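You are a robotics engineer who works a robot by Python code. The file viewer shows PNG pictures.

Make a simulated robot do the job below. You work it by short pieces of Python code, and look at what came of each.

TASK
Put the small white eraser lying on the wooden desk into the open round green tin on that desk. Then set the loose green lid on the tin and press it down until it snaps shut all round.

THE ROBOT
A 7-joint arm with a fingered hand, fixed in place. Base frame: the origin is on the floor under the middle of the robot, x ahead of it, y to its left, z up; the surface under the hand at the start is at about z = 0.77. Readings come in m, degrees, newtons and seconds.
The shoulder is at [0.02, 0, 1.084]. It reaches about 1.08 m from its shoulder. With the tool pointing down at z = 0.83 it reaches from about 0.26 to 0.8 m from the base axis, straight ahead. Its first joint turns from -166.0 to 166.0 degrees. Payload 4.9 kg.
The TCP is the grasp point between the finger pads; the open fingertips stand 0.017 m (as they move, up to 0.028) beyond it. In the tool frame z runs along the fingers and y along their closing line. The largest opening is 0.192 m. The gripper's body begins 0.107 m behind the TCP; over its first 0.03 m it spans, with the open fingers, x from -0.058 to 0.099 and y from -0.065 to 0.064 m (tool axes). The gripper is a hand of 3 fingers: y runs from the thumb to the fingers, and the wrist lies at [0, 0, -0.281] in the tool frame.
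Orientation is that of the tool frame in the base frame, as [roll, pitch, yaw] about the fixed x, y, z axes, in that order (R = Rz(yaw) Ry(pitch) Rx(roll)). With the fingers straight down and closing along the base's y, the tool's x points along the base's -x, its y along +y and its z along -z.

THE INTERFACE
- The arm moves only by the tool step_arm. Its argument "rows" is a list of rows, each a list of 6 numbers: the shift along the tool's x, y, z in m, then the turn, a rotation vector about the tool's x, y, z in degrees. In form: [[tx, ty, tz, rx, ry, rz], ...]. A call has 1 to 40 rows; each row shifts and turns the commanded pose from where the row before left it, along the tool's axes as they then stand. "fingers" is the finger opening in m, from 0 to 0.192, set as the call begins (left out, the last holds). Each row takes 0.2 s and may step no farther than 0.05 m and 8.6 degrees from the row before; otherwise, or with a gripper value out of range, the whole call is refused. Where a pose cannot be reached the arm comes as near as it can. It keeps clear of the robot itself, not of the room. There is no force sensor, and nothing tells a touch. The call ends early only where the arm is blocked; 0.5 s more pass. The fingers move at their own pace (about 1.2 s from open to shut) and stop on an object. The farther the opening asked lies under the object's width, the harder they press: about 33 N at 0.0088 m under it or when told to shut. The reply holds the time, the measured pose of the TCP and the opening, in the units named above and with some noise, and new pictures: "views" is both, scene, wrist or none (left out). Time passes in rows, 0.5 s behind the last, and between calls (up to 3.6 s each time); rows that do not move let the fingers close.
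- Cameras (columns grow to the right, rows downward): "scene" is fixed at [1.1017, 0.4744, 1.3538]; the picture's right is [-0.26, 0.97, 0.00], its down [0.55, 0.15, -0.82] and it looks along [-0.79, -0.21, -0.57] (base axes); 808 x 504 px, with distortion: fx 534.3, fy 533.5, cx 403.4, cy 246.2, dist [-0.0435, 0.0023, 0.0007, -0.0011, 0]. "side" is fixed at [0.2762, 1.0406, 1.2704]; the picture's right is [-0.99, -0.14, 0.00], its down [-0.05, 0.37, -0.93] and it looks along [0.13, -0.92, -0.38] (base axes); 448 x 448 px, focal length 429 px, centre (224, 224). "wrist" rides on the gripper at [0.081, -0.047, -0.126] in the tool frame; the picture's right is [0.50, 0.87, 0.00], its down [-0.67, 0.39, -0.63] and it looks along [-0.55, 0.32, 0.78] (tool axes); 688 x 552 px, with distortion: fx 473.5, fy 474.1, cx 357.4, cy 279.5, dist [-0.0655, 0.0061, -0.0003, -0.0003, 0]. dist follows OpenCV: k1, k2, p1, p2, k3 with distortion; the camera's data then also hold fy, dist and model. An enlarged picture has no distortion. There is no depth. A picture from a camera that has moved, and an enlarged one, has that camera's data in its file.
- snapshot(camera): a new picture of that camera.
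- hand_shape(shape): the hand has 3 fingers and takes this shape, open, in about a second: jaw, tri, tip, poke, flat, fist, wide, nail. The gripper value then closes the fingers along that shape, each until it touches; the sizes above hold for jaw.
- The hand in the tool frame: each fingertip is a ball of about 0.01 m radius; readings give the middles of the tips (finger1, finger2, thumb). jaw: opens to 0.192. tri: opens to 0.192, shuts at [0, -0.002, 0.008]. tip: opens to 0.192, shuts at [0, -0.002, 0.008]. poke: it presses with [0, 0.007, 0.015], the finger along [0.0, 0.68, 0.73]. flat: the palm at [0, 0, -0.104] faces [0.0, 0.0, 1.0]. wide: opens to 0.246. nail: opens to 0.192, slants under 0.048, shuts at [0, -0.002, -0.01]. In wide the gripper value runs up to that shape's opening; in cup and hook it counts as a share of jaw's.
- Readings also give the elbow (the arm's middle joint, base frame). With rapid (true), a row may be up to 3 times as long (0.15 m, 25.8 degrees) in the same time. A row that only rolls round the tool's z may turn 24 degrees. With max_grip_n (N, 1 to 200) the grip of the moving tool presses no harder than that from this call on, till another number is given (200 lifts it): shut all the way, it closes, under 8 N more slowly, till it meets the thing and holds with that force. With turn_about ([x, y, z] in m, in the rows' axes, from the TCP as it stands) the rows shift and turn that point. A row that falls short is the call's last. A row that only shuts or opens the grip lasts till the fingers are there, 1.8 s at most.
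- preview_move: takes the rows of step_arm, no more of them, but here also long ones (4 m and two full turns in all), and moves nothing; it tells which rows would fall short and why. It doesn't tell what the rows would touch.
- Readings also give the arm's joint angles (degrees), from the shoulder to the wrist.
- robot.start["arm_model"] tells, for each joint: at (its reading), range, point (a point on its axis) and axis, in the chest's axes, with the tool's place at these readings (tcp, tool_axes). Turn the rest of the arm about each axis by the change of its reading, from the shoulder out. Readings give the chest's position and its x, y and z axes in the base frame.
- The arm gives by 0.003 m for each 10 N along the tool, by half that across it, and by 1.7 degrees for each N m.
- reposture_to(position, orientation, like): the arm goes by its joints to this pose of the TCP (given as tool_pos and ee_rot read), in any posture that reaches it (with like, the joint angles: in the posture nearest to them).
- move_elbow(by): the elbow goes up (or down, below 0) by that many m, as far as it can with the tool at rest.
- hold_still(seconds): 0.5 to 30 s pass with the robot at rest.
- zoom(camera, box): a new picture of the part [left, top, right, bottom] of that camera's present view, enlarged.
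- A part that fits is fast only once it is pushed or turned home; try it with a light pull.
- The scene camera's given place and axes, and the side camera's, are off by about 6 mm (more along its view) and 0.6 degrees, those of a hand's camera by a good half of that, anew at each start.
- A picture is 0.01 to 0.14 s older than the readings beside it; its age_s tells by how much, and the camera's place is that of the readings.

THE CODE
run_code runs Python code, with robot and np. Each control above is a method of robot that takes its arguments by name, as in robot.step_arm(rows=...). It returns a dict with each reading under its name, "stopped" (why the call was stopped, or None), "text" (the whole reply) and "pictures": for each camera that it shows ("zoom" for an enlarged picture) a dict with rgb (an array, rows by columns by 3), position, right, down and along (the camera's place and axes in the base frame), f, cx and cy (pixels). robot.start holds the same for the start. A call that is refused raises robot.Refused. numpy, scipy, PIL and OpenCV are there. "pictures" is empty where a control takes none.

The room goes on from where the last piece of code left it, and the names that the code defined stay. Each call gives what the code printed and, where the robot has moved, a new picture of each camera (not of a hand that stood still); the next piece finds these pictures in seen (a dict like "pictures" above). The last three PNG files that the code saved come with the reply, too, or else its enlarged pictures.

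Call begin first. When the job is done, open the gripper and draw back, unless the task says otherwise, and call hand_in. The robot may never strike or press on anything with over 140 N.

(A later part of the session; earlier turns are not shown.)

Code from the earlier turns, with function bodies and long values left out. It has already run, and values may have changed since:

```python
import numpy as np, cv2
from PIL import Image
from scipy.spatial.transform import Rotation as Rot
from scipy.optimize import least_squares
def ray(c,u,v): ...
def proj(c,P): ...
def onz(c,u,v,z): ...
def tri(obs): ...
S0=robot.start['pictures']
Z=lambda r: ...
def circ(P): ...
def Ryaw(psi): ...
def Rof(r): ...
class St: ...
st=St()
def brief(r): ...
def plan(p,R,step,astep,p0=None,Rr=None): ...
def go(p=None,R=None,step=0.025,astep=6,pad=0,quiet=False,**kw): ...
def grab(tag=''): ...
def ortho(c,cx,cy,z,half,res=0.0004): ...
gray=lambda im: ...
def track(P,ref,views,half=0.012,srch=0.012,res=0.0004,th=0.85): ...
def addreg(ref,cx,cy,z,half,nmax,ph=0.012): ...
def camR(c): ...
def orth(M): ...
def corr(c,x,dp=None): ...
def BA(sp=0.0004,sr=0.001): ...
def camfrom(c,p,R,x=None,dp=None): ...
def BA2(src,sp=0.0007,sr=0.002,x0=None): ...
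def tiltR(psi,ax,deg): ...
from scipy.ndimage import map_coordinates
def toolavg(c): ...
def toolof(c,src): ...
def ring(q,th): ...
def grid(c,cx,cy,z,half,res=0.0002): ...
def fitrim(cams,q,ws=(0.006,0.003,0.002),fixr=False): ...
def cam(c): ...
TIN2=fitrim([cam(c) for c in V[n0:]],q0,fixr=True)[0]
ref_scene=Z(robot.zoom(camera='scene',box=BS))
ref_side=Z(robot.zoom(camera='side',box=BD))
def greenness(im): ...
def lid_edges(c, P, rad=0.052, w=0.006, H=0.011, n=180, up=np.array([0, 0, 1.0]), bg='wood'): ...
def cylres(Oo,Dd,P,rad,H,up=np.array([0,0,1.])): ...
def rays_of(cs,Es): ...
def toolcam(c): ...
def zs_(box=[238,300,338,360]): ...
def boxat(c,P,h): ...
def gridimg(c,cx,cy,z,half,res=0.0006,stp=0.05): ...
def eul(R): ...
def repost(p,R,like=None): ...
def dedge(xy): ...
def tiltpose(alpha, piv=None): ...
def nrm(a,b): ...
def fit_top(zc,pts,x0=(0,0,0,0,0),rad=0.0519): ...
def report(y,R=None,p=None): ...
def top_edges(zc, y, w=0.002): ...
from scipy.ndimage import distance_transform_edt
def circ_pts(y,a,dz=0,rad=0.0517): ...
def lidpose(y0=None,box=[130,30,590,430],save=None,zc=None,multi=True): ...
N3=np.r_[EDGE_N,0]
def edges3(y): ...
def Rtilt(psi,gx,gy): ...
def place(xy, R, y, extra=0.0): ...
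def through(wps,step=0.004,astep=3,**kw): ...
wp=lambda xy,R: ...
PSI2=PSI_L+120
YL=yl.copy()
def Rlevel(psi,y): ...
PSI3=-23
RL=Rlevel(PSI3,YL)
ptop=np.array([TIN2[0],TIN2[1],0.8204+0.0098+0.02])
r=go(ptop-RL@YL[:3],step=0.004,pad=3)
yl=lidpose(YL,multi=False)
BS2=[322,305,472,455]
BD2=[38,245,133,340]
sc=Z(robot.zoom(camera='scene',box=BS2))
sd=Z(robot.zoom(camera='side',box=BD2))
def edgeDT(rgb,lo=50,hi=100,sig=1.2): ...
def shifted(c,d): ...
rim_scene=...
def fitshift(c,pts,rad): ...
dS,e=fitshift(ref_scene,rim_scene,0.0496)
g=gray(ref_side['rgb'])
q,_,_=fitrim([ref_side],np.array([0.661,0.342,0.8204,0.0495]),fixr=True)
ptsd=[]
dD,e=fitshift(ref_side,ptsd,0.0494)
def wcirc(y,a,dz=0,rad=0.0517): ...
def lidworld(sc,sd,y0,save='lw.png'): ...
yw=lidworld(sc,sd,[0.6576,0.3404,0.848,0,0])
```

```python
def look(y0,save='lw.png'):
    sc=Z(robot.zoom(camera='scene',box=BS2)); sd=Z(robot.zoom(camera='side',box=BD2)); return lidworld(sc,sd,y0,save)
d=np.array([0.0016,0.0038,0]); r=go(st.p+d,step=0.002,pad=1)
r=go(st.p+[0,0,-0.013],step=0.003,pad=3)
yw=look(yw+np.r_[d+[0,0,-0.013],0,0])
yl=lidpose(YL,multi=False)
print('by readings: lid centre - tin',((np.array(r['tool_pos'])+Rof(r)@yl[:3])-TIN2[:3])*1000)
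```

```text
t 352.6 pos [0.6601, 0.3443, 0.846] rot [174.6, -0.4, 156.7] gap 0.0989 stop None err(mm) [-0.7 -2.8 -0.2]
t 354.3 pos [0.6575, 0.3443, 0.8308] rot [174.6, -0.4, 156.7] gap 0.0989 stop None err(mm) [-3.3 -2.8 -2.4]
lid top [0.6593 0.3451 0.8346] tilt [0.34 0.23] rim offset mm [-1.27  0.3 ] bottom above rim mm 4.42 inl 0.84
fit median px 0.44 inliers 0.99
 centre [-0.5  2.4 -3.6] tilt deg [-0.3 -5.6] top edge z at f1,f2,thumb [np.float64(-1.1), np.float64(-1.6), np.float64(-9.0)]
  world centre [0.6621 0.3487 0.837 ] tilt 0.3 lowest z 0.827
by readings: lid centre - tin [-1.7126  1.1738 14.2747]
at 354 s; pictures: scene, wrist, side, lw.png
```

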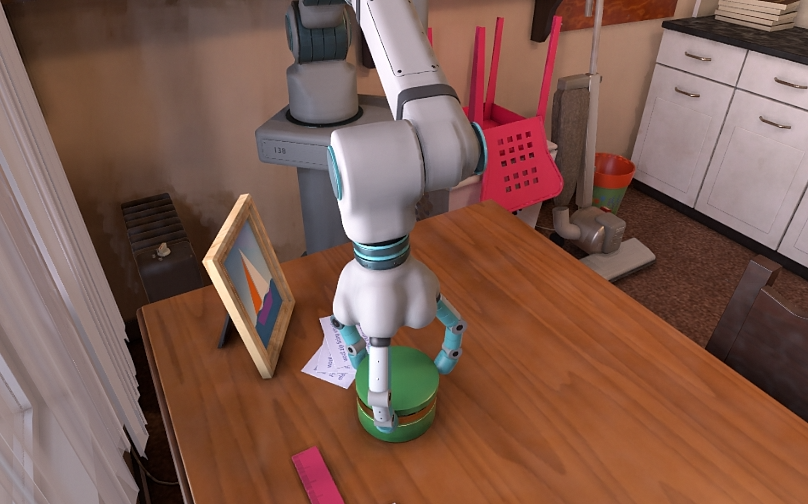

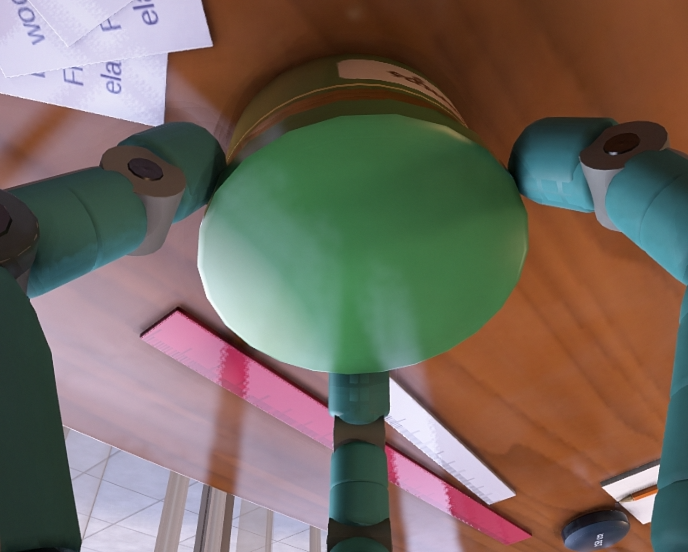

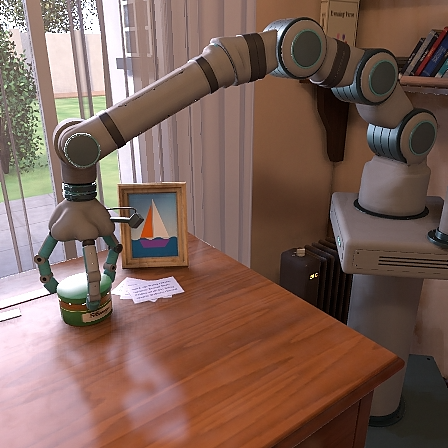

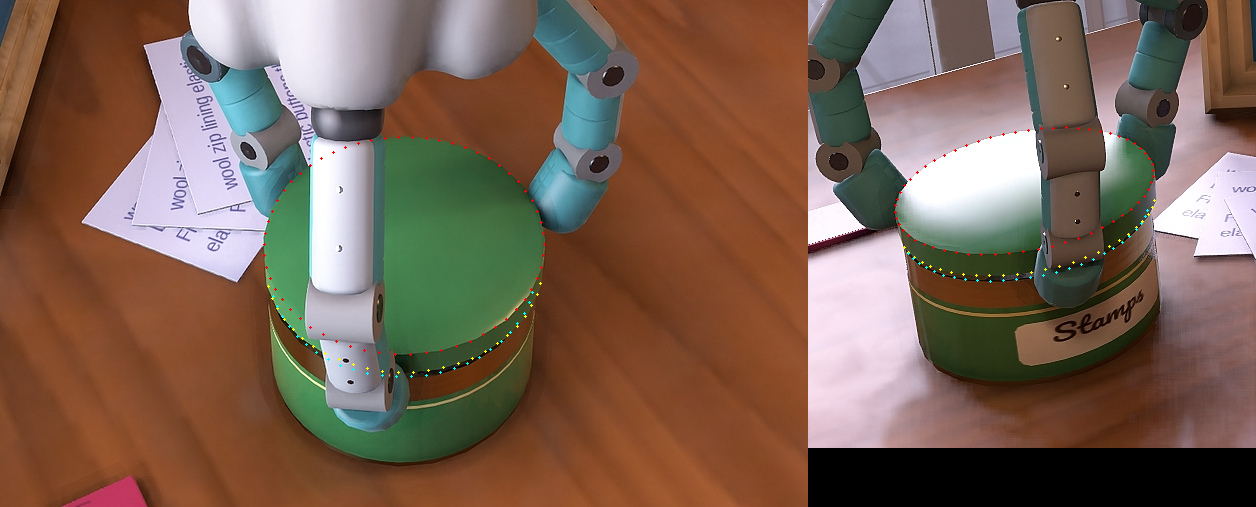

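```python
d=np.array([0.0013,-0.0004,-0.003]); r=go(st.p+d,step=0.0012,pad=3)
yw=look(yw+np.r_[d,0,0])
print('by readings: lid centre - tin',((np.array(r['tool_pos'])+Rof(r)@yl[:3])-TIN2[:3])*1000)
```

```text
t 355.6 pos [0.6596, 0.3432, 0.8275] rot [174.6, -0.4, 156.7] gap 0.0989 stop None err(mm) [-2.5 -3.5 -2.7]
lid top [0.6619 0.3445 0.8316] tilt [0.28 0.24] rim offset mm [ 1.4  -0.32] bottom above rim mm 1.45 inl 0.87
by readings: lid centre - tin [ 0.3874  0.0738 10.9747]
at 356 s; pictures: scene, wrist, side, lw.png
```

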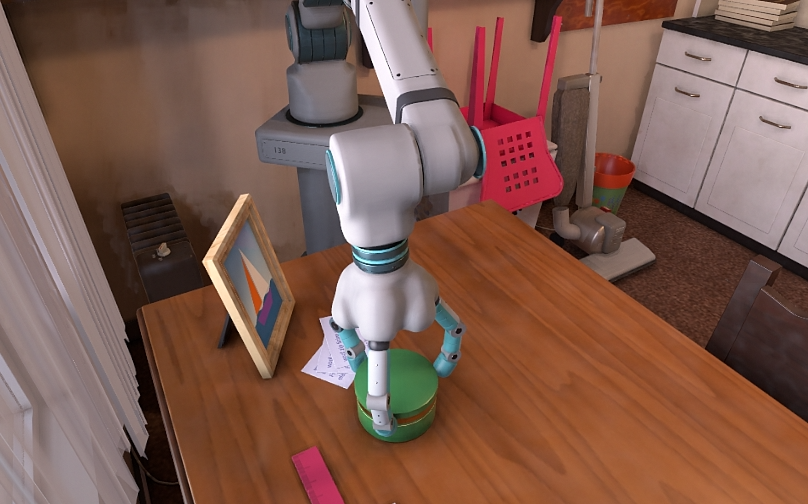

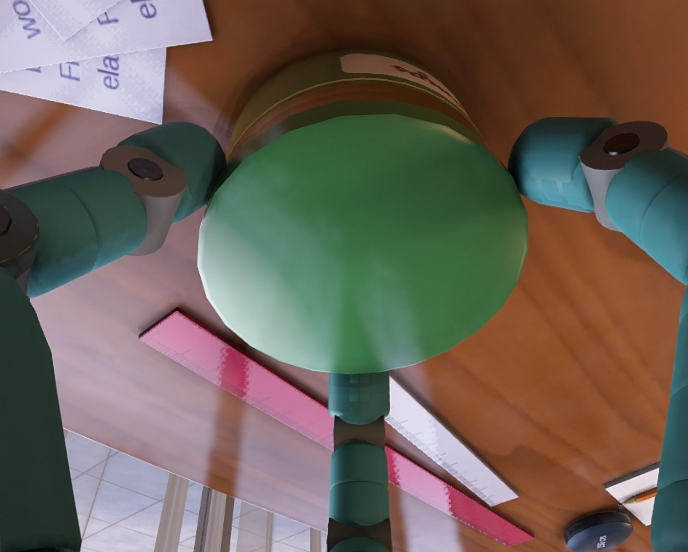

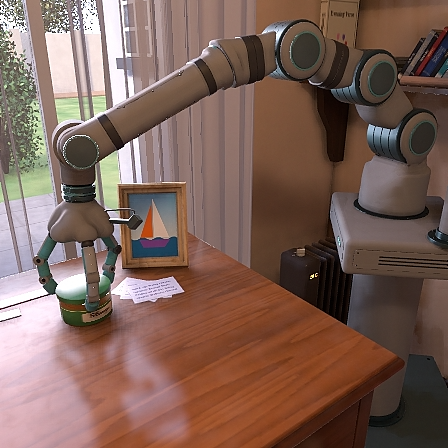

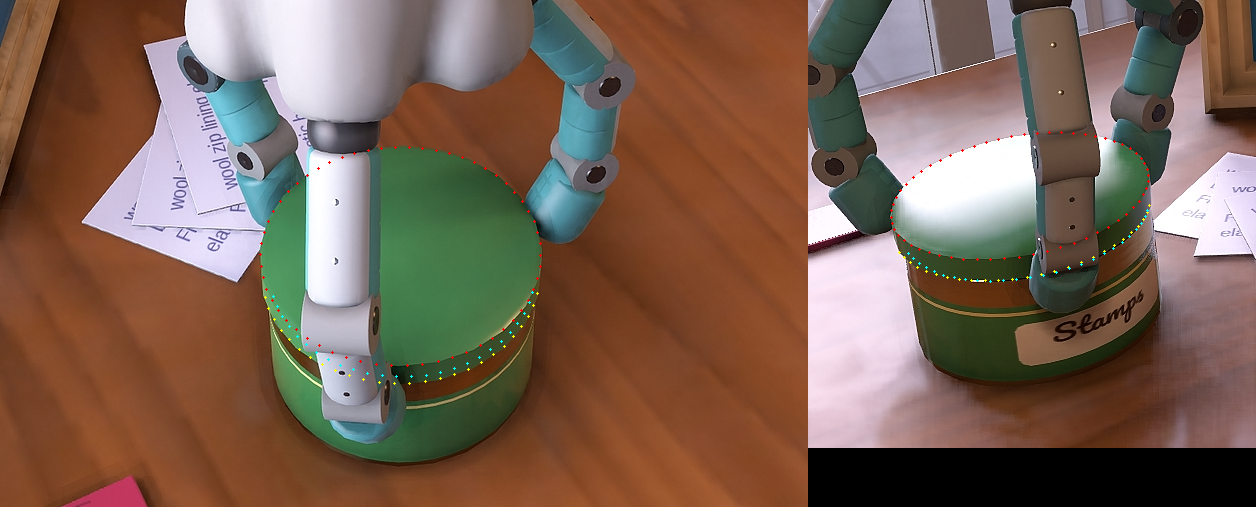

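```python
for it in range(4):
    off=(yw[:3]-0.0098*nrm(yw[3],yw[4]))[:2]-TIN2[:2]
    if np.linalg.norm(off)<0.00045: break
    d=np.r_[-0.7*off,0]; r=go(st.p+d,step=0.001,pad=3)
    yw=look(yw+np.r_[d,0,0])
```

```text
t 356.7 pos [0.6596, 0.3432, 0.8275] rot [174.6, -0.4, 156.7] gap 0.0989 stop None err(mm) [-1.5 -3.7 -2.7]
lid top [0.6619 0.3445 0.8316] tilt [0.26 0.26] rim offset mm [ 1.36 -0.34] bottom above rim mm 1.44 inl 0.86
t 357.6 pos [0.6587, 0.3438, 0.8288] rot [174.6, -0.4, 156.7] gap 0.0989 stop None err(mm) [-1.5 -3.3 -1.4]
lid top [0.6608 0.3452 0.8312] tilt [0.33 0.18] rim offset mm [0.21 0.42] bottom above rim mm 1.08 inl 0.87
t 358.5 pos [0.6599, 0.3427, 0.8275] rot [174.6, -0.4, 156.7] gap 0.0989 stop None err(mm) [-0.1 -4.1 -2.7]
lid top [0.6611 0.3443 0.8309] tilt [0.34 0.18] rim offset mm [ 0.52 -0.49] bottom above rim mm 0.71 inl 0.87
t 359.4 pos [0.6585, 0.345, 0.8271] rot [174.6, -0.4, 156.7] gap 0.0989 stop None err(mm) [-1.2 -2.2 -3.1]
lid top [0.6599 0.3451 0.8305] tilt [0.34 0.23] rim offset mm [-0.65  0.29] bottom above rim mm 0.35 inl 0.86
at 359 s; pictures: scene, wrist, side, lw.png
```

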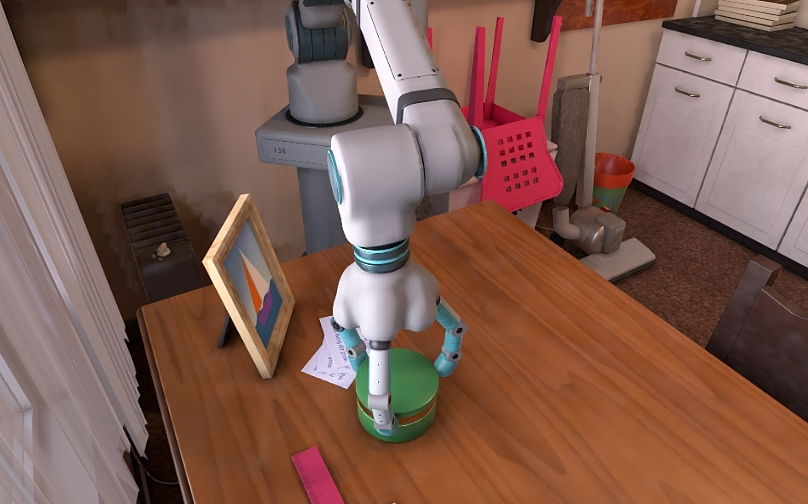

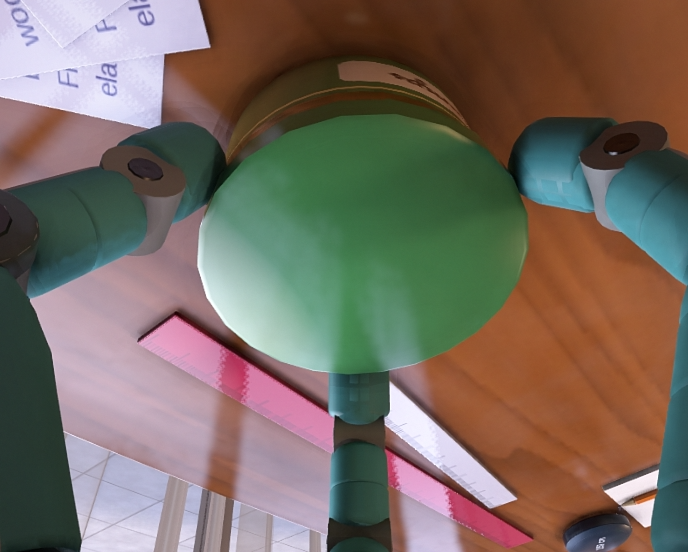

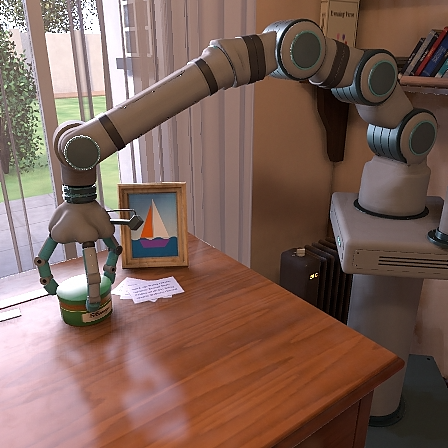

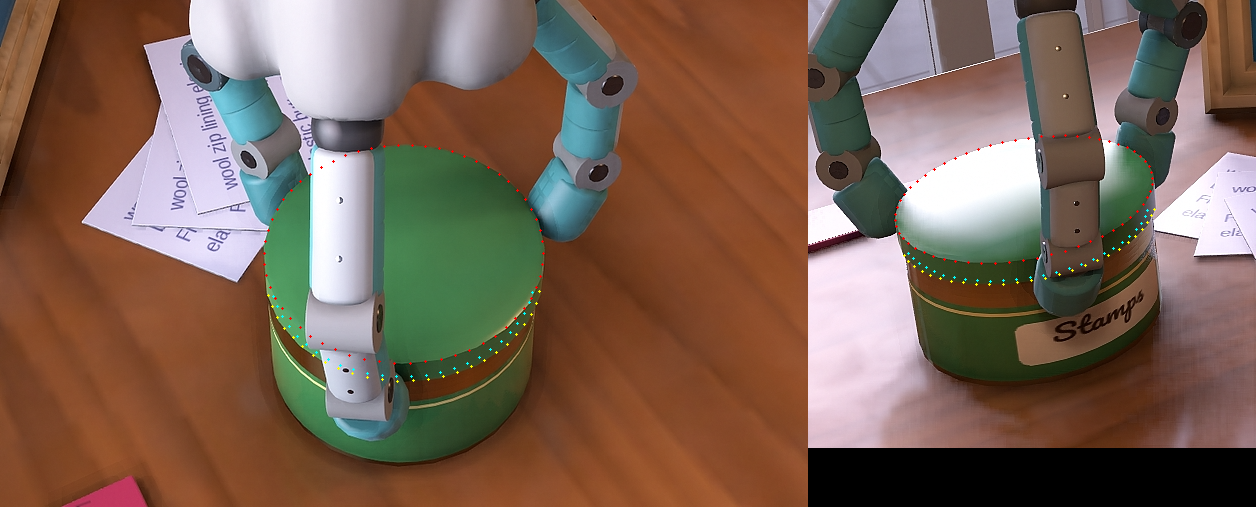

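```python
for it in range(3):
    d=np.array([0,0,-0.0015]); r=go(st.p+d,step=0.0008,pad=2)
    yw=look(yw+np.r_[d,0,0]); yl=lidpose(yl,multi=False)
    if np.hypot(*np.degrees(yw[3:]))>1.5: break
```

```text
t 360.3 pos [0.6585, 0.3431, 0.8273] rot [174.6, -0.4, 156.7] gap 0.0989 stop None err(mm) [-1.2 -4.1 -1.4]
lid top [0.6603 0.3442 0.8302] tilt [0.33 0.19] rim offset mm [-0.22 -0.63] bottom above rim mm -0.01 inl 0.86
fit median px 0.46 inliers 0.99
 centre [-0.5  2.4 -3.6] tilt deg [-0.4 -5.6] top edge z at f1,f2,thumb [np.float64(-1.0), np.float64(-1.6), np.float64(-9.0)]
  world centre [0.6609 0.3488 0.8325] tilt 0.4 lowest z 0.8225
t 361.2 pos [0.6577, 0.344, 0.8262] rot [174.6, -0.4, 156.7] gap 0.0989 stop None err(mm) [-2.  -3.2 -1. ]
lid top [0.6599 0.345  0.8288] tilt [0.34 0.16] rim offset mm [-0.69  0.19] bottom above rim mm -1.41 inl 0.87
fit median px 0.45 inliers 1.0
 centre [-0.5  2.4 -3.7] tilt deg [-0.3 -5.6] top edge z at f1,f2,thumb [np.float64(-1.1), np.float64(-1.6), np.float64(-9.0)]
  world centre [0.6609 0.3488 0.831 ] tilt 0.3 lowest z 0.821
t 362.1 pos [0.6566, 0.3439, 0.8247] rot [174.6, -0.3, 156.6] gap 0.0989 stop None err(mm) [-3.1 -3.3 -1. ]
lid top [0.6591 0.3448 0.8274] tilt [0.34 0.23] rim offset mm [-1.45 -0.01] bottom above rim mm -2.76 inl 0.85
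fit median px 0.49 inliers 0.97
 centre [-0.5  2.4 -3.7] tilt deg [-0.3 -5.6] top edge z at f1,f2,thumb [np.float64(-1.1), np.float64(-1.6), np.float64(-9.0)]
  world centre [0.661  0.3488 0.8296] tilt 0.4 lowest z 0.8195
at 362 s; pictures: scene, wrist, side, lw.png
```

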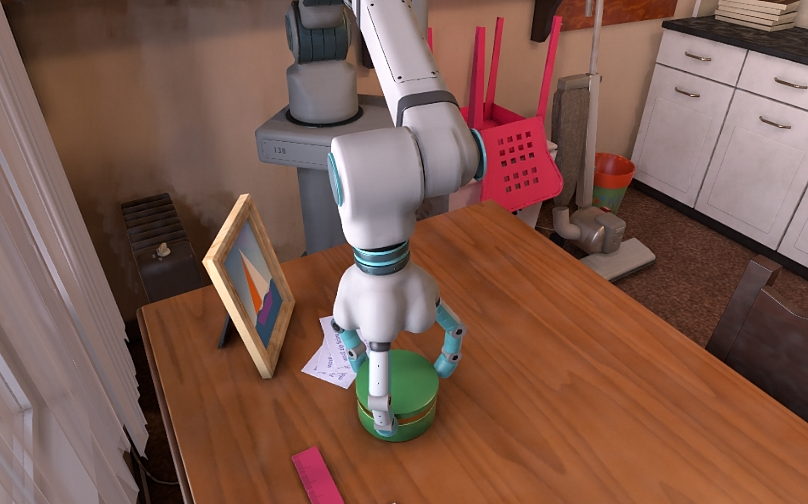

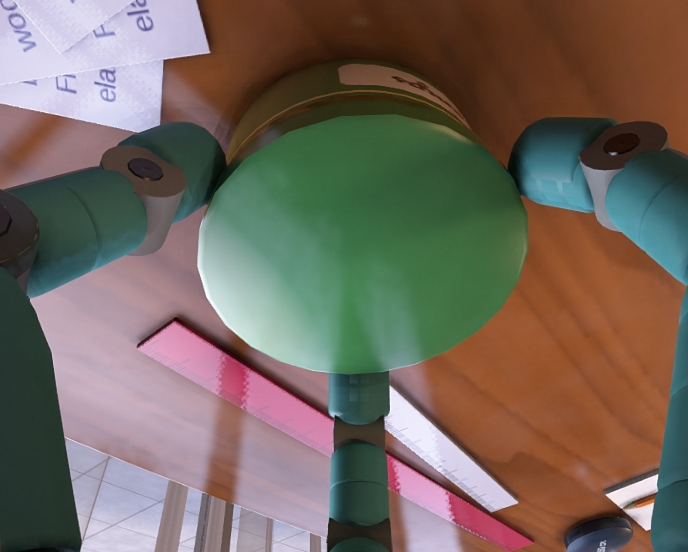

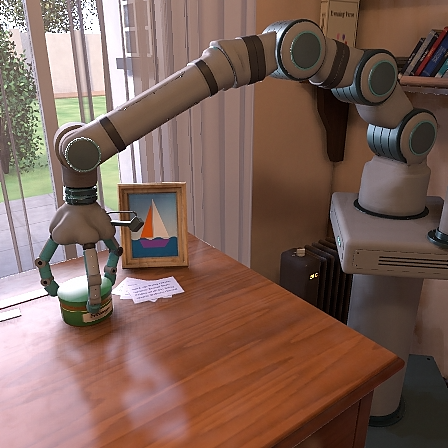

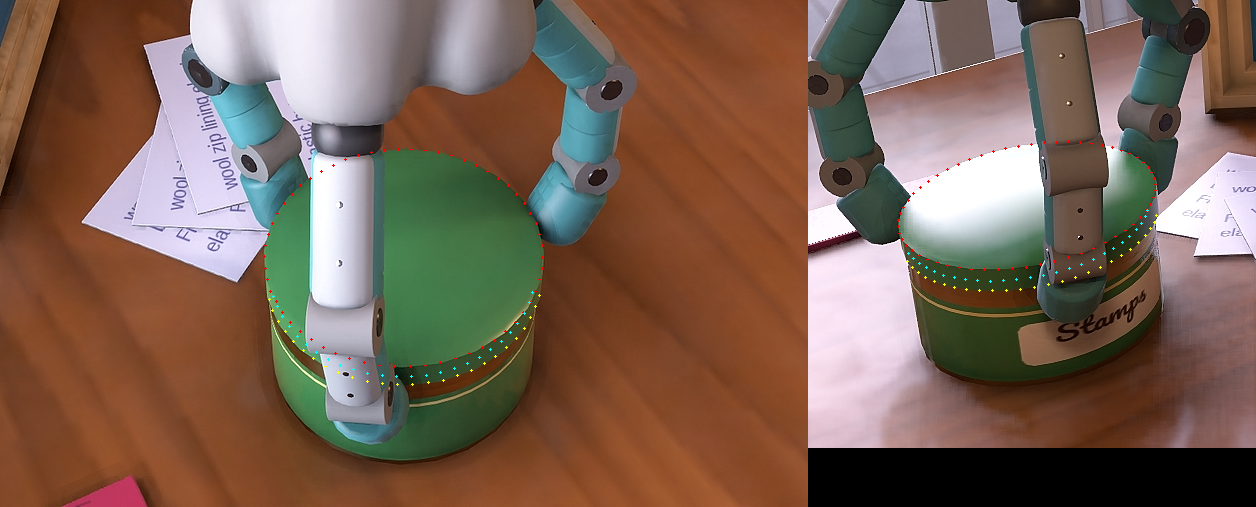

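```python
for it in range(4):
    z_before=yw[2]
    d=np.array([0,0,-0.0015]); r=go(st.p+d,step=0.0008,pad=2)
    yw=look(yw+np.r_[d*0.5,0,0]); yl=lidpose(yl,multi=False)
    if np.hypot(*np.degrees(yw[3:]))>1.5 or z_before-yw[2]<0.0005: break
```

```text
t 363.0 pos [0.6574, 0.3434, 0.8228] rot [174.5, -0.4, 156.6] gap 0.0989 stop None err(mm) [-2.3 -3.8 -1.4]
lid top [0.6591 0.3449 0.825 ] tilt [0.2  0.26] rim offset mm [-1.37  0.13] bottom above rim mm -5.17 inl 0.86
fit median px 0.42 inliers 0.97
 centre [-0.4  2.4 -3.7] tilt deg [-0.5 -5.6] top edge z at f1,f2,thumb [np.float64(-1.1), np.float64(-1.8), np.float64(-9.0)]
  world centre [0.6608 0.3489 0.8281] tilt 0.3 lowest z 0.8181
t 363.9 pos [0.6573, 0.3443, 0.8211] rot [174.5, -0.4, 156.6] gap 0.0989 stop None err(mm) [-2.4 -2.9 -1.6]
lid top [0.6592 0.345  0.8234] tilt [0.28 0.26] rim offset mm [-1.3   0.21] bottom above rim mm -6.79 inl 0.84
fit median px 0.5 inliers 0.92
 centre [-0.3  2.3 -3.7] tilt deg [-0.4 -5.7] top edge z at f1,f2,thumb [np.float64(-1.1), np.float64(-1.7), np.float64(-9.2)]
  world centre [0.6607 0.3489 0.8266] tilt 0.4 lowest z 0.8165
t 364.8 pos [0.6578, 0.3433, 0.8183] rot [174.7, -0.3, 156.5] gap 0.0989 stop None err(mm) [-1.9 -3.9 -2.9]
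lid top [0.6594 0.3452 0.8222] tilt [0.16 0.33] rim offset mm [-1.15  0.37] bottom above rim mm -7.93 inl 0.85
fit median px 0.54 inliers 0.9
 centre [-0.1  2.2 -3.9] tilt deg [-0.4 -5.7] top edge z at f1,f2,thumb [np.float64(-1.2), np.float64(-1.8), np.float64(-9.3)]
  world centre [0.6606 0.3488 0.8253] tilt 0.4 lowest z 0.8152
t 365.7 pos [0.6573, 0.3433, 0.8179] rot [174.6, -0.3, 156.5] gap 0.0988 stop None err(mm) [-2.4 -3.9 -1.8]
lid top [0.659  0.3452 0.8221] tilt [0.11 0.38] rim offset mm [-1.47  0.33] bottom above rim mm -8.05 inl 0.83
fit median px 0.51 inliers 0.91
 centre [-0.2  2.4 -4.2] tilt deg [-0.5 -5.7] top edge z at f1,f2,thumb [np.float64(-1.4), np.float64(-2.2), np.float64(-9.6)]
  world centre [0.6607 0.3489 0.8241] tilt 0.5 lowest z 0.8139
at 366 s; pictures: scene, wrist, side, lw.png
```

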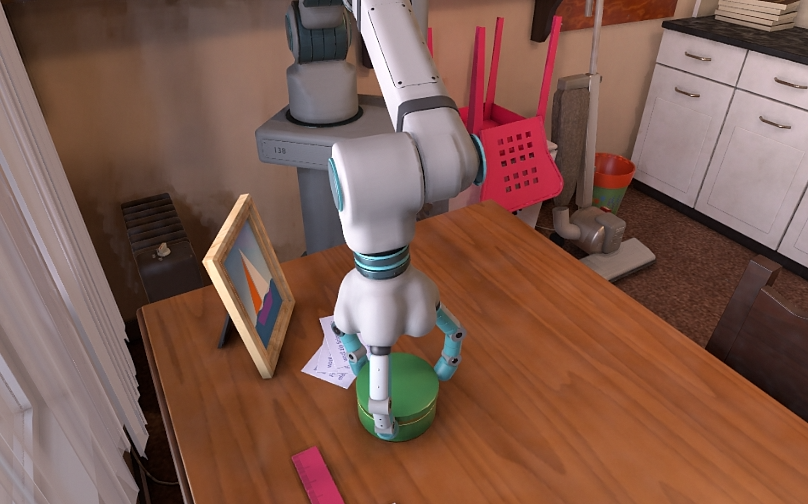

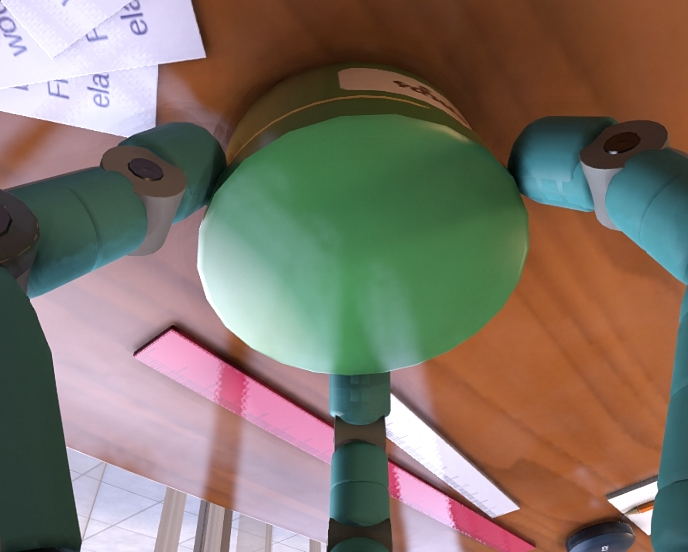

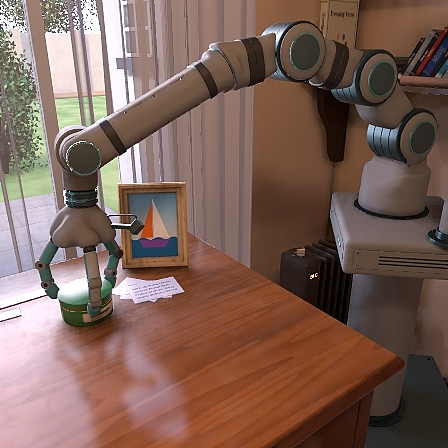

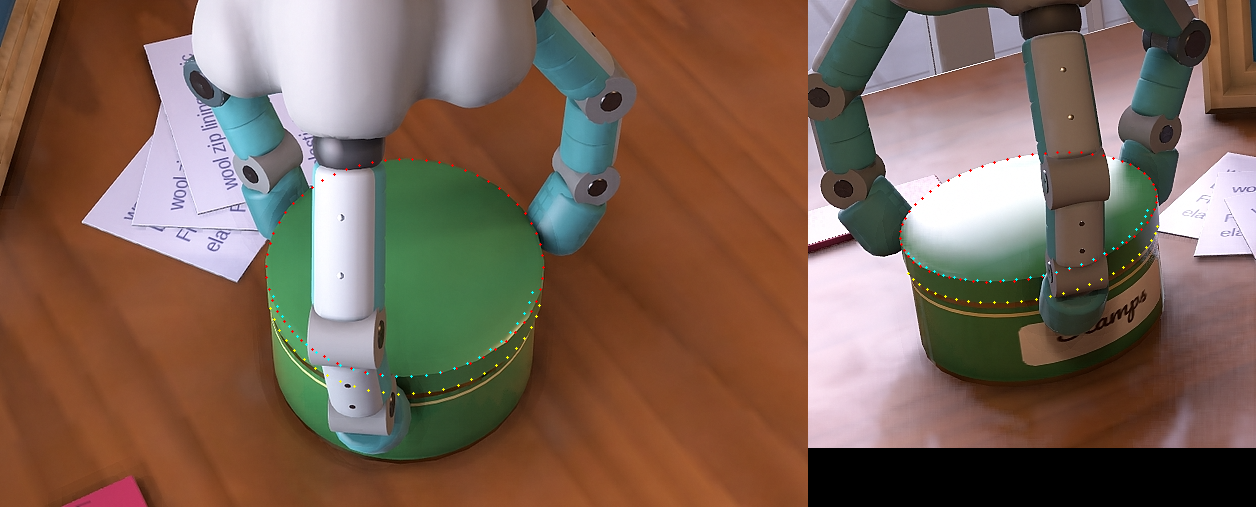

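```python
r=go(st.p+[0,0,0.001],pad=1)
r=go(fingers=0.122,max_grip_n=200,pad=3)
r=go(st.p+[0,0,0.07],step=0.01)
repost([0.659,0.3452,0.90],PSI3)
BS2=[340,340,455,455]; BD2=[48,268,128,338]
yw=look(yw); base_s=Z(robot.zoom(camera='side',box=BD2)); base_c=Z(robot.zoom(camera='scene',box=BS2))
Image.fromarray(np.hstack([base_c['rgb'],np.pad(base_s['rgb'],((0,59),(0,0),(0,0)))])).save('b.png')
```

```text
t 366.2 pos [0.6584, 0.3425, 0.8191] rot [174.5, -0.4, 156.6] gap 0.0988 stop None err(mm) [-1.3 -4.7 -1.6]
t 367.8 pos [0.6585, 0.3423, 0.8188] rot [174.6, -0.4, 156.6] gap 0.1216 stop None err(mm) [-1.2 -4.9 -1.9]
t 369.7 pos [0.6576, 0.344, 0.8885] rot [174.6, -0.3, 156.6] gap 0.1216 stop None err(mm) [-2.1 -3.2 -2.2]
t 370.6 pos [0.6582, 0.3455, 0.9008] rot [-179.8, 0.1, 157.0] gap 0.1216 stop None err(mm) [-0.8  0.3  0.8]
[-33.8, 48.0, 10.4, 48.6, -0.2, 73.2, -33.1]
lid top [0.6589 0.3443 0.8221] tilt [0.15 0.38] rim offset mm [-1.56 -0.57] bottom above rim mm -8.06 inl 0.89
at 371 s; pictures: scene, wrist, side, lw.png, b.png
```

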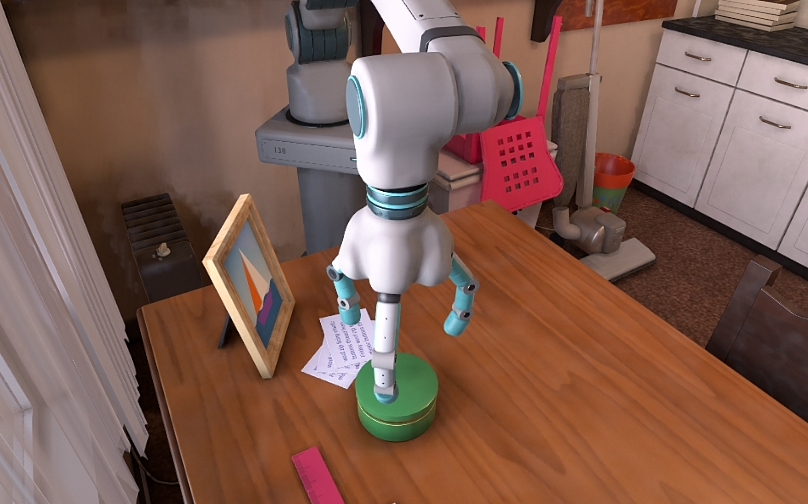

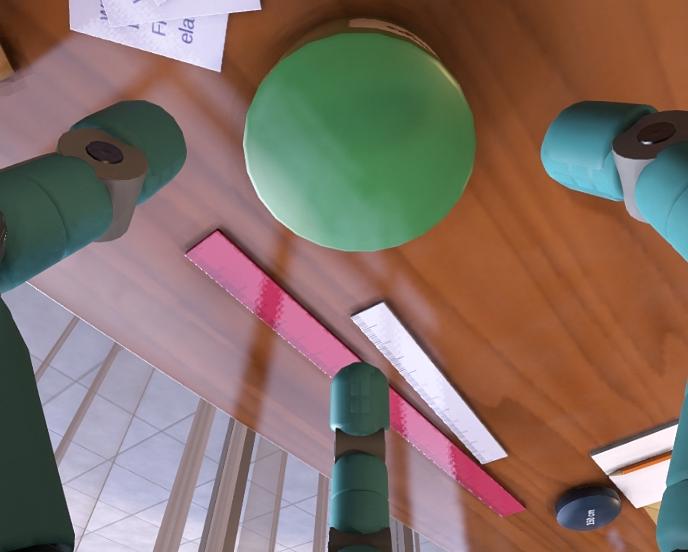

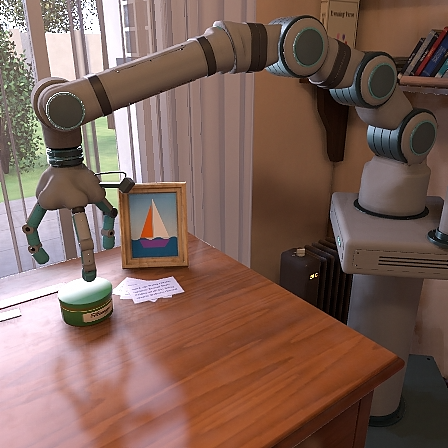

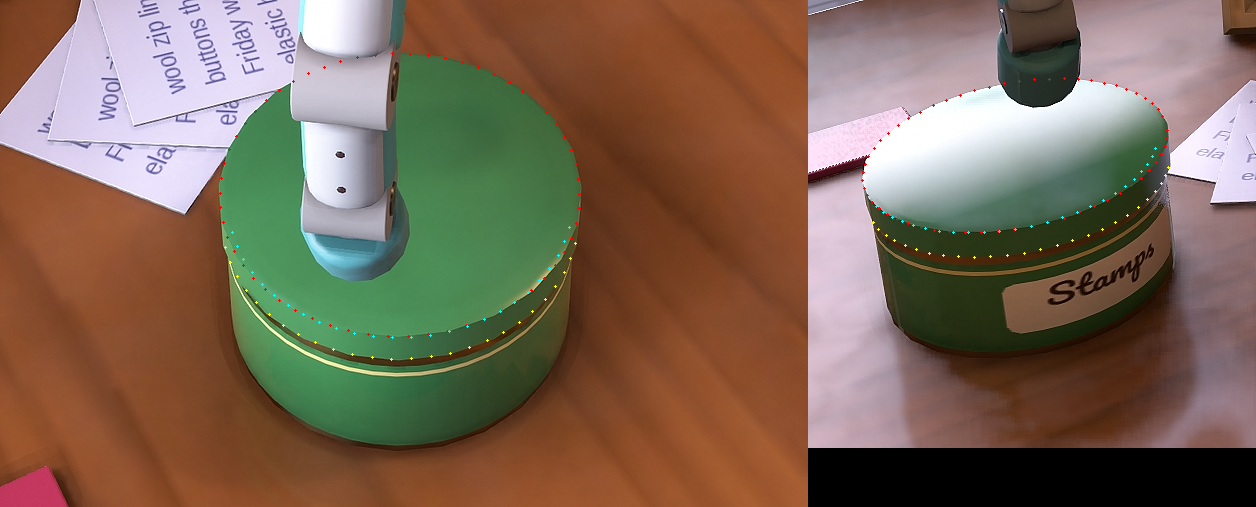

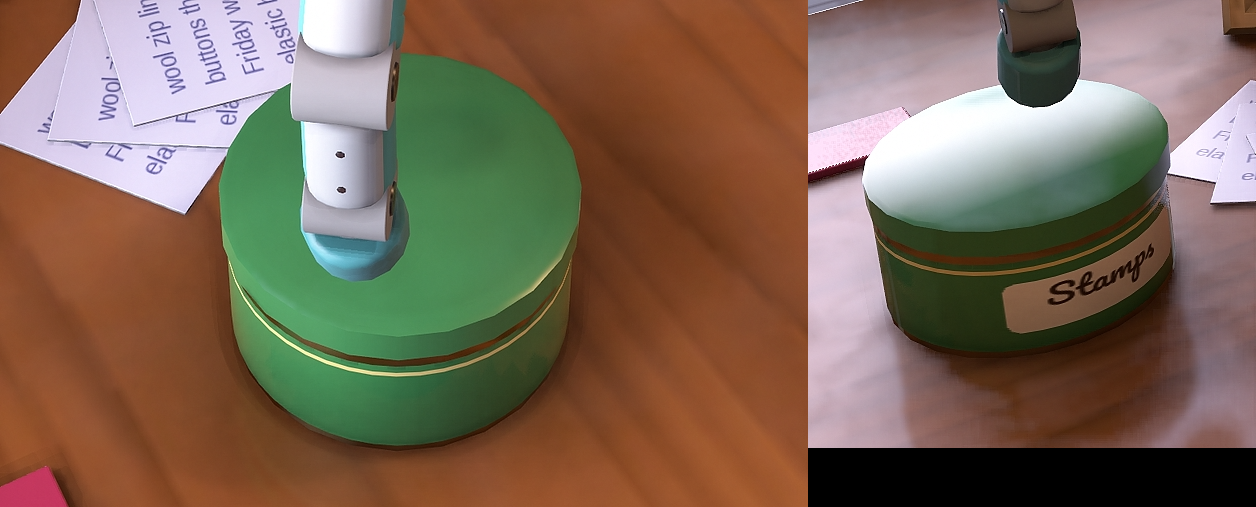

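```python
LC=np.array([0.6589,0.3443]); ZC=0.8221+0.0177
r=go([*LC,0.86],fingers=0.055,step=0.01,pad=3)
r=go([*LC,ZC+0.002],step=0.004,pad=1)
for dz in (0.003,0.006,0.009,0.012,0.015):
    r=go([*LC,ZC-dz],step=0.0015,pad=2); print(' est N',round((r['tool_pos'][2]-st.p[2])/0.0003),r['fingertips'])
    yw=look(yw)
    if r['stopped']: break
```

```text
t 372.5 pos [0.6589, 0.3439, 0.8575] rot [-179.8, 0.1, 157.0] gap 0.0551 stop None err(mm) [ 0.  -0.4 -2.5]
t 373.9 pos [0.6582, 0.3448, 0.8423] rot [-179.8, 0.1, 157.0] gap 0.0551 stop None err(mm) [-0.7  0.5  0.5]
t 375.5 pos [0.6602, 0.3448, 0.8417] rot [179.8, 0.0, 157.0] gap 0.0544 stop None err(mm) [1.3 0.5 4.9]
 est N 16 [[0.0314, 0.0174, 0.0092], [-0.0326, 0.0194, 0.0079], [0.0001, -0.0368, 0.0082]]
lid top [0.6592 0.3443 0.822 ] tilt [0.08 0.22] rim offset mm [-1.3  -0.52] bottom above rim mm -8.18 inl 0.8
t 376.6 pos [0.6604, 0.3452, 0.8415] rot [179.7, 0.1, 157.0] gap 0.0553 stop None err(mm) [1.5 0.9 7.7]
 est N 26 [[0.0314, 0.0174, 0.0092], [-0.0325, 0.0181, 0.0072], [-0.0003, -0.0372, 0.0083]]
lid top [0.6593 0.3443 0.822 ] tilt [0.11 0.29] rim offset mm [-1.22 -0.5 ] bottom above rim mm -8.19 inl 0.8
t 377.7 pos [0.6614, 0.3456, 0.8422] rot [179.7, 0.2, 157.0] gap 0.0535 stop None err(mm) [ 2.5  1.3 11.4]
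 est N 38 [[0.0314, 0.0174, 0.0092], [-0.0324, 0.0194, 0.0081], [0.0003, -0.0365, 0.0075]]
lid top [0.66   0.3445 0.8222] tilt [0.13 0.31] rim offset mm [-0.49 -0.32] bottom above rim mm -8.0 inl 0.8
t 378.6 pos [0.6598, 0.3454, 0.8409] rot [179.7, 0.2, 157.0] gap 0.0568 stop None err(mm) [ 0.9  1.1 13.1]
 est N 44 [[0.0328, 0.0178, 0.0072], [-0.0322, 0.0192, 0.0074], [-0.0004, -0.0375, 0.007]]
lid top [0.6602 0.3445 0.8221] tilt [0.13 0.29] rim offset mm [-0.26 -0.27] bottom above rim mm -8.02 inl 0.81
t 379.9 pos [0.6598, 0.3445, 0.8387] rot [-179.4, 0.3, 156.9] gap 0.0538 stop None err(mm) [ 0.9  0.2 13.9]
 est N 46 [[0.025, 0.013, 0.004], [-0.0233, 0.0133, 0.0034], [0.0005, -0.0303, 0.0041]]
lid top [0.6632 0.3503 0.8222] tilt [0.01 0.17] rim offset mm [2.69 5.5 ] bottom above rim mm -8.0 inl 0.78
at 380 s; pictures: scene, wrist, side, lw.png
```

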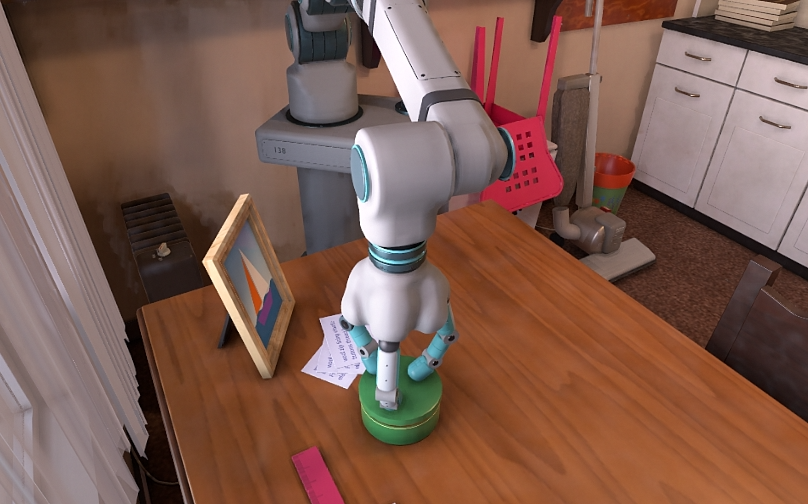

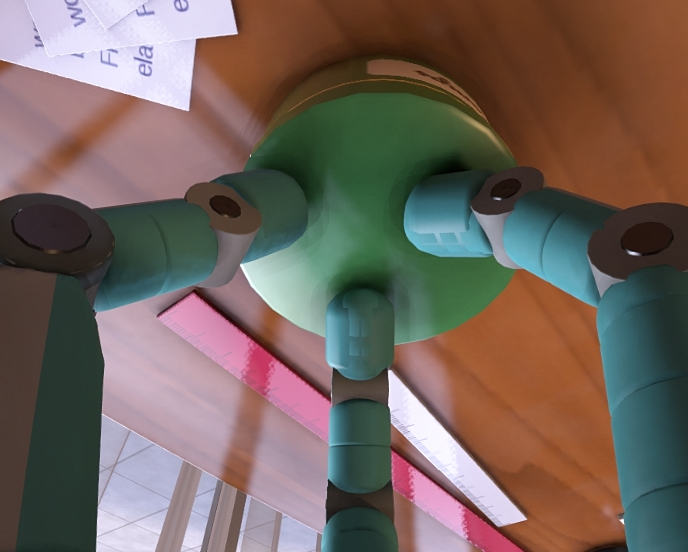

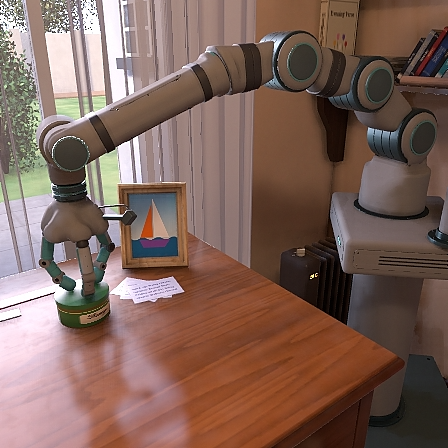

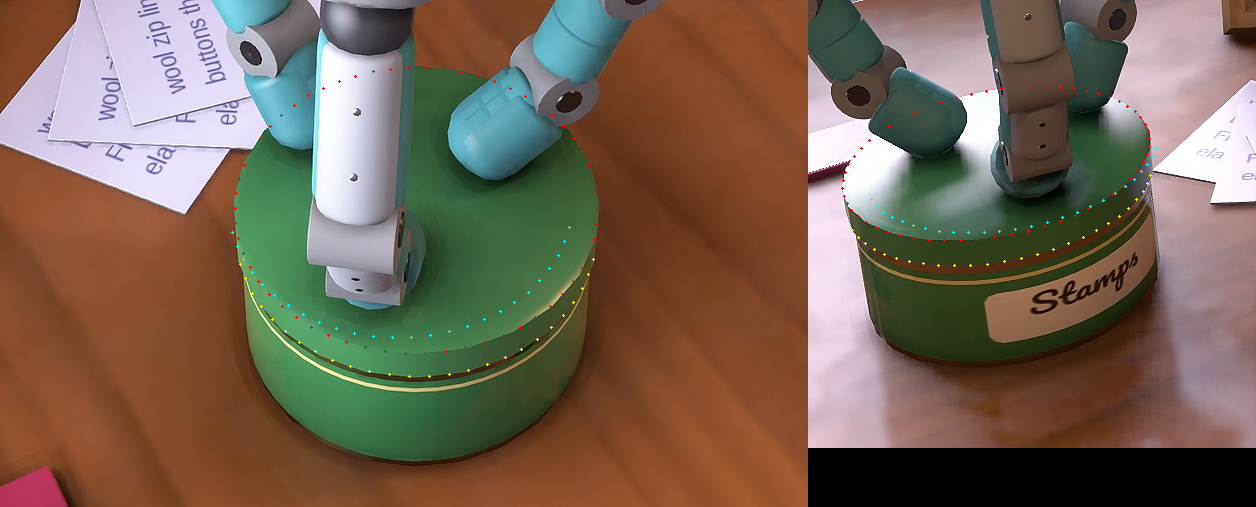

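```python
r=go([*LC,ZC+0.004],step=0.002,pad=1)
r=go([*LC,0.87],step=0.01,pad=1)
r=go(fingers=0.0,max_grip_n=20,pad=4); print(r['fingertips'])
yw=look(yw); LC=yw[:2].copy()
r=go([*LC,ZC+0.004],step=0.005,pad=1)
for dz in (0.004,0.009,0.013,0.017):
    r=go([*LC,ZC-dz],step=0.002,pad=3); print(' est N',round((r['tool_pos'][2]-st.p[2])/0.0003),r['fingertips'])
    yw=look(yw)
    if r['stopped'] or np.linalg.norm(yw[:2]-LC)>0.003: break
```

```text
t 382.5 pos [0.6605, 0.3444, 0.8444] rot [179.9, 0.0, 156.8] gap 0.0545 stop None err(mm) [1.6 0.1 0.6]
t 383.5 pos [0.6597, 0.3443, 0.8691] rot [179.8, 0.1, 156.8] gap 0.0541 stop None err(mm) [ 0.8  0.  -0.9]
t 386.2 pos [0.6596, 0.3443, 0.8689] rot [179.8, 0.1, 156.8] gap 0.0 stop None err(mm) [ 0.7  0.  -1.1]
[[0.0069, 0.0046, 0.008], [-0.0072, 0.0048, 0.007], [-0.0001, -0.0053, 0.0078]]
lid top [0.6629 0.3501 0.8223] tilt [0.15 0.37] rim offset mm [2.43 5.25] bottom above rim mm -7.87 inl 0.91
t 387.8 pos [0.6638, 0.3496, 0.8442] rot [179.9, 0.0, 156.8] gap 0.0 stop None err(mm) [ 0.9 -0.5  0.4]
t 389.3 pos [0.664, 0.3518, 0.8419] rot [179.9, 0.0, 156.9] gap 0.0 stop None err(mm) [1.1 1.7 6.1]
 est N 20 [[0.0069, 0.0046, 0.008], [-0.0072, 0.0048, 0.007], [0.0004, -0.0063, 0.0075]]
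lid top [0.6636 0.3501 0.8222] tilt [0.18 0.4 ] rim offset mm [3.09 5.29] bottom above rim mm -7.96 inl 0.82
t 390.6 pos [0.6642, 0.3519, 0.8417] rot [179.6, 0.1, 157.1] gap 0.0 stop None err(mm) [ 1.3  1.8 10.9]
 est N 36 [[0.0069, 0.0046, 0.008], [-0.0072, 0.0048, 0.007], [0.0004, -0.0052, 0.008]]
lid top [0.6639 0.3502 0.8221] tilt [0.19 0.37] rim offset mm [3.34 5.36] bottom above rim mm -8.02 inl 0.81
t 391.7 pos [0.6645, 0.352, 0.8417] rot [179.6, 0.1, 157.1] gap 0.0 stop None err(mm) [ 1.6  1.9 14.9]
 est N 50 [[0.0069, 0.0046, 0.008], [-0.0072, 0.0048, 0.007], [0.0004, -0.0052, 0.008]]
lid top [0.6642 0.3503 0.8222] tilt [0.18 0.38] rim offset mm [3.67 5.49] bottom above rim mm -8.02 inl 0.81
t 392.8 pos [0.6664, 0.3516, 0.8413] rot [179.6, 0.2, 157.1] gap 0.0 stop None err(mm) [ 3.5  1.5 18.5]
 est N 62 [[0.0069, 0.0046, 0.008], [-0.0072, 0.0048, 0.007], [0.0004, -0.0052, 0.008]]
lid top [0.6646 0.3505 0.8221] tilt [0.04 0.43] rim offset mm [4.07 5.64] bottom above rim mm -8.03 inl 0.84
at 393 s; pictures: scene, wrist, side, lw.png
```

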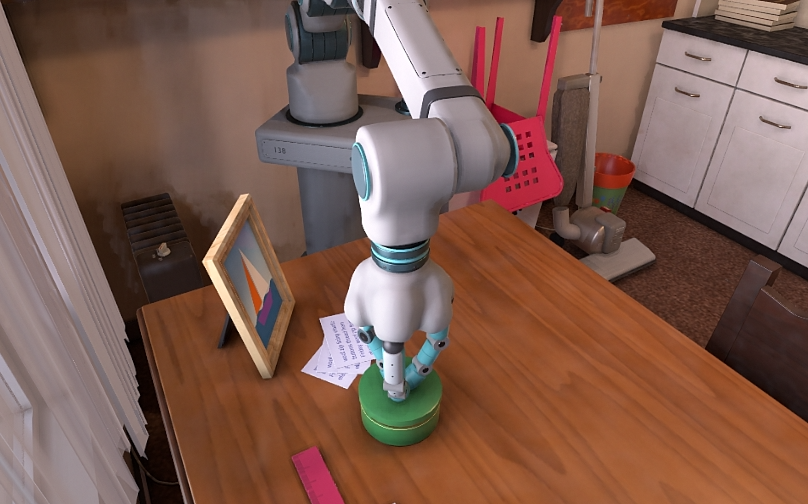

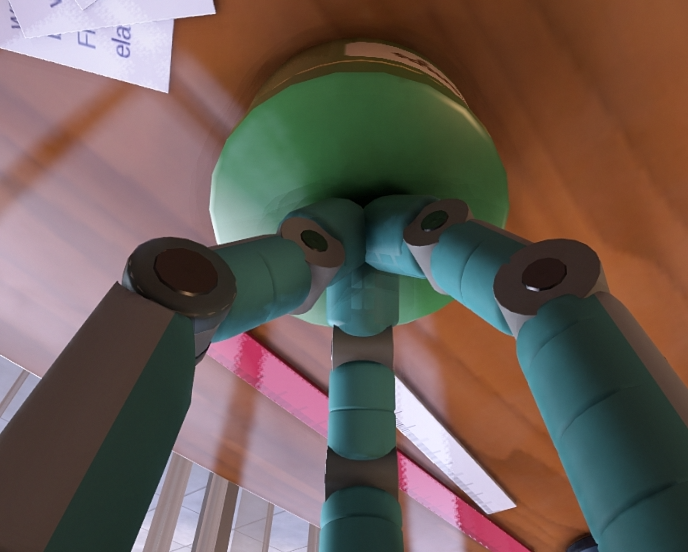

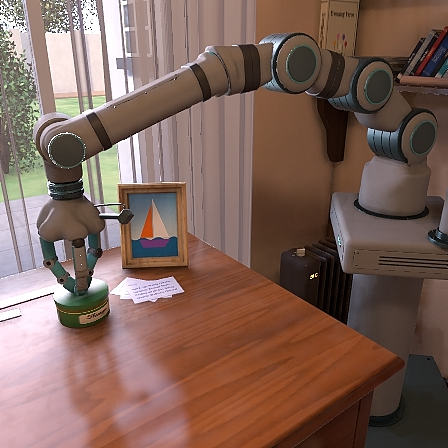

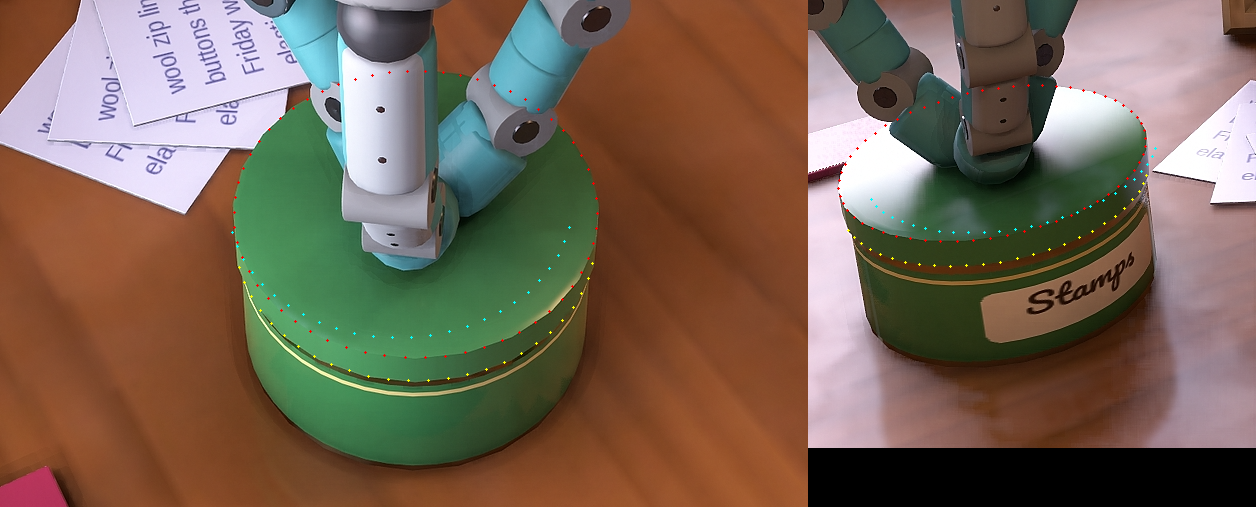

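```python
r=go([*LC,0.847],step=0.003,pad=1)
yw=look(yw,save=None); LC=yw[:2].copy(); ZC=0.8415
for az in (0,180,60,240,120,300):
    xy=LC+0.035*np.array([np.cos(np.radians(az)),np.sin(np.radians(az))])
    go([*xy,0.849],step=0.012,quiet=True,pad=1)
    go([*xy,ZC+0.001],step=0.004,quiet=True)
    r=go([*xy,ZC-0.012],step=0.0025,pad=3,quiet=True); print(az,'z',r['tool_pos'][2],'est N',round((r['tool_pos'][2]-st.p[2])/0.0003),r['ee_rot'],r['stopped'])
    yw=look(yw,save=None)
    go([*xy,0.849],step=0.003,quiet=True)
    if r['stopped'] or np.linalg.norm(yw[:2]-LC)>0.006: break
    LC=yw[:2].copy()
r=go([*LC,0.88],step=0.01,pad=1)
yw=look(yw); LC=yw[:2].copy()
```

```text
t 394.9 pos [0.6633, 0.35, 0.8472] rot [180.0, 0.1, 157.0] gap 0.0 stop None err(mm) [ 0.4 -0.1  0.2]
lid top [0.6638 0.3505 0.8223] tilt [0.06 0.4 ] rim offset mm [3.27 5.63] bottom above rim mm -7.84 inl 0.84
0 z 0.8414 est N 40 [179.9, 0.1, 157.0] None
lid top [0.6647 0.3509 0.8223] tilt [0.49 0.4 ] rim offset mm [4.09 6.03] bottom above rim mm -7.86 inl 0.81
180 z 0.8422 est N 42 [180.0, 0.1, 157.0] None
lid top [0.6661 0.3519 0.8222] tilt [-0.12  0.38] rim offset mm [5.6  7.07] bottom above rim mm -7.93 inl 0.85
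60 z 0.842 est N 42 [179.6, 0.0, 157.0] None
lid top [0.6654 0.3521 0.8221] tilt [0.42 0.63] rim offset mm [4.82 7.22] bottom above rim mm -8.04 inl 0.81
240 z 0.8419 est N 41 [-180.0, 0.3, 157.0] None
lid top [0.6656 0.3522 0.8221] tilt [-0.15 -0.07] rim offset mm [5.15 7.39] bottom above rim mm -8.04 inl 0.88
120 z 0.8407 est N 37 [179.9, 0.1, 157.0] None
lid top [0.6664 0.3527 0.8222] tilt [0.01 0.7 ] rim offset mm [5.9  7.76] bottom above rim mm -7.96 inl 0.83
300 z 0.8418 est N 41 [179.7, 0.1, 157.2] None
lid top [0.6664 0.3531 0.8223] tilt [0.19 0.14] rim offset mm [5.93 8.29] bottom above rim mm -7.88 inl 0.86
t 431.8 pos [0.6674, 0.3537, 0.8789] rot [179.9, 0.1, 156.9] gap 0.0 stop None err(mm) [ 1.   0.6 -1.1]
lid top [0.6665 0.3531 0.8223] tilt [0.11 0.41] rim offset mm [6.05 8.26] bottom above rim mm -7.85 inl 0.91
at 432 s; pictures: scene, wrist, side, lw.png
```

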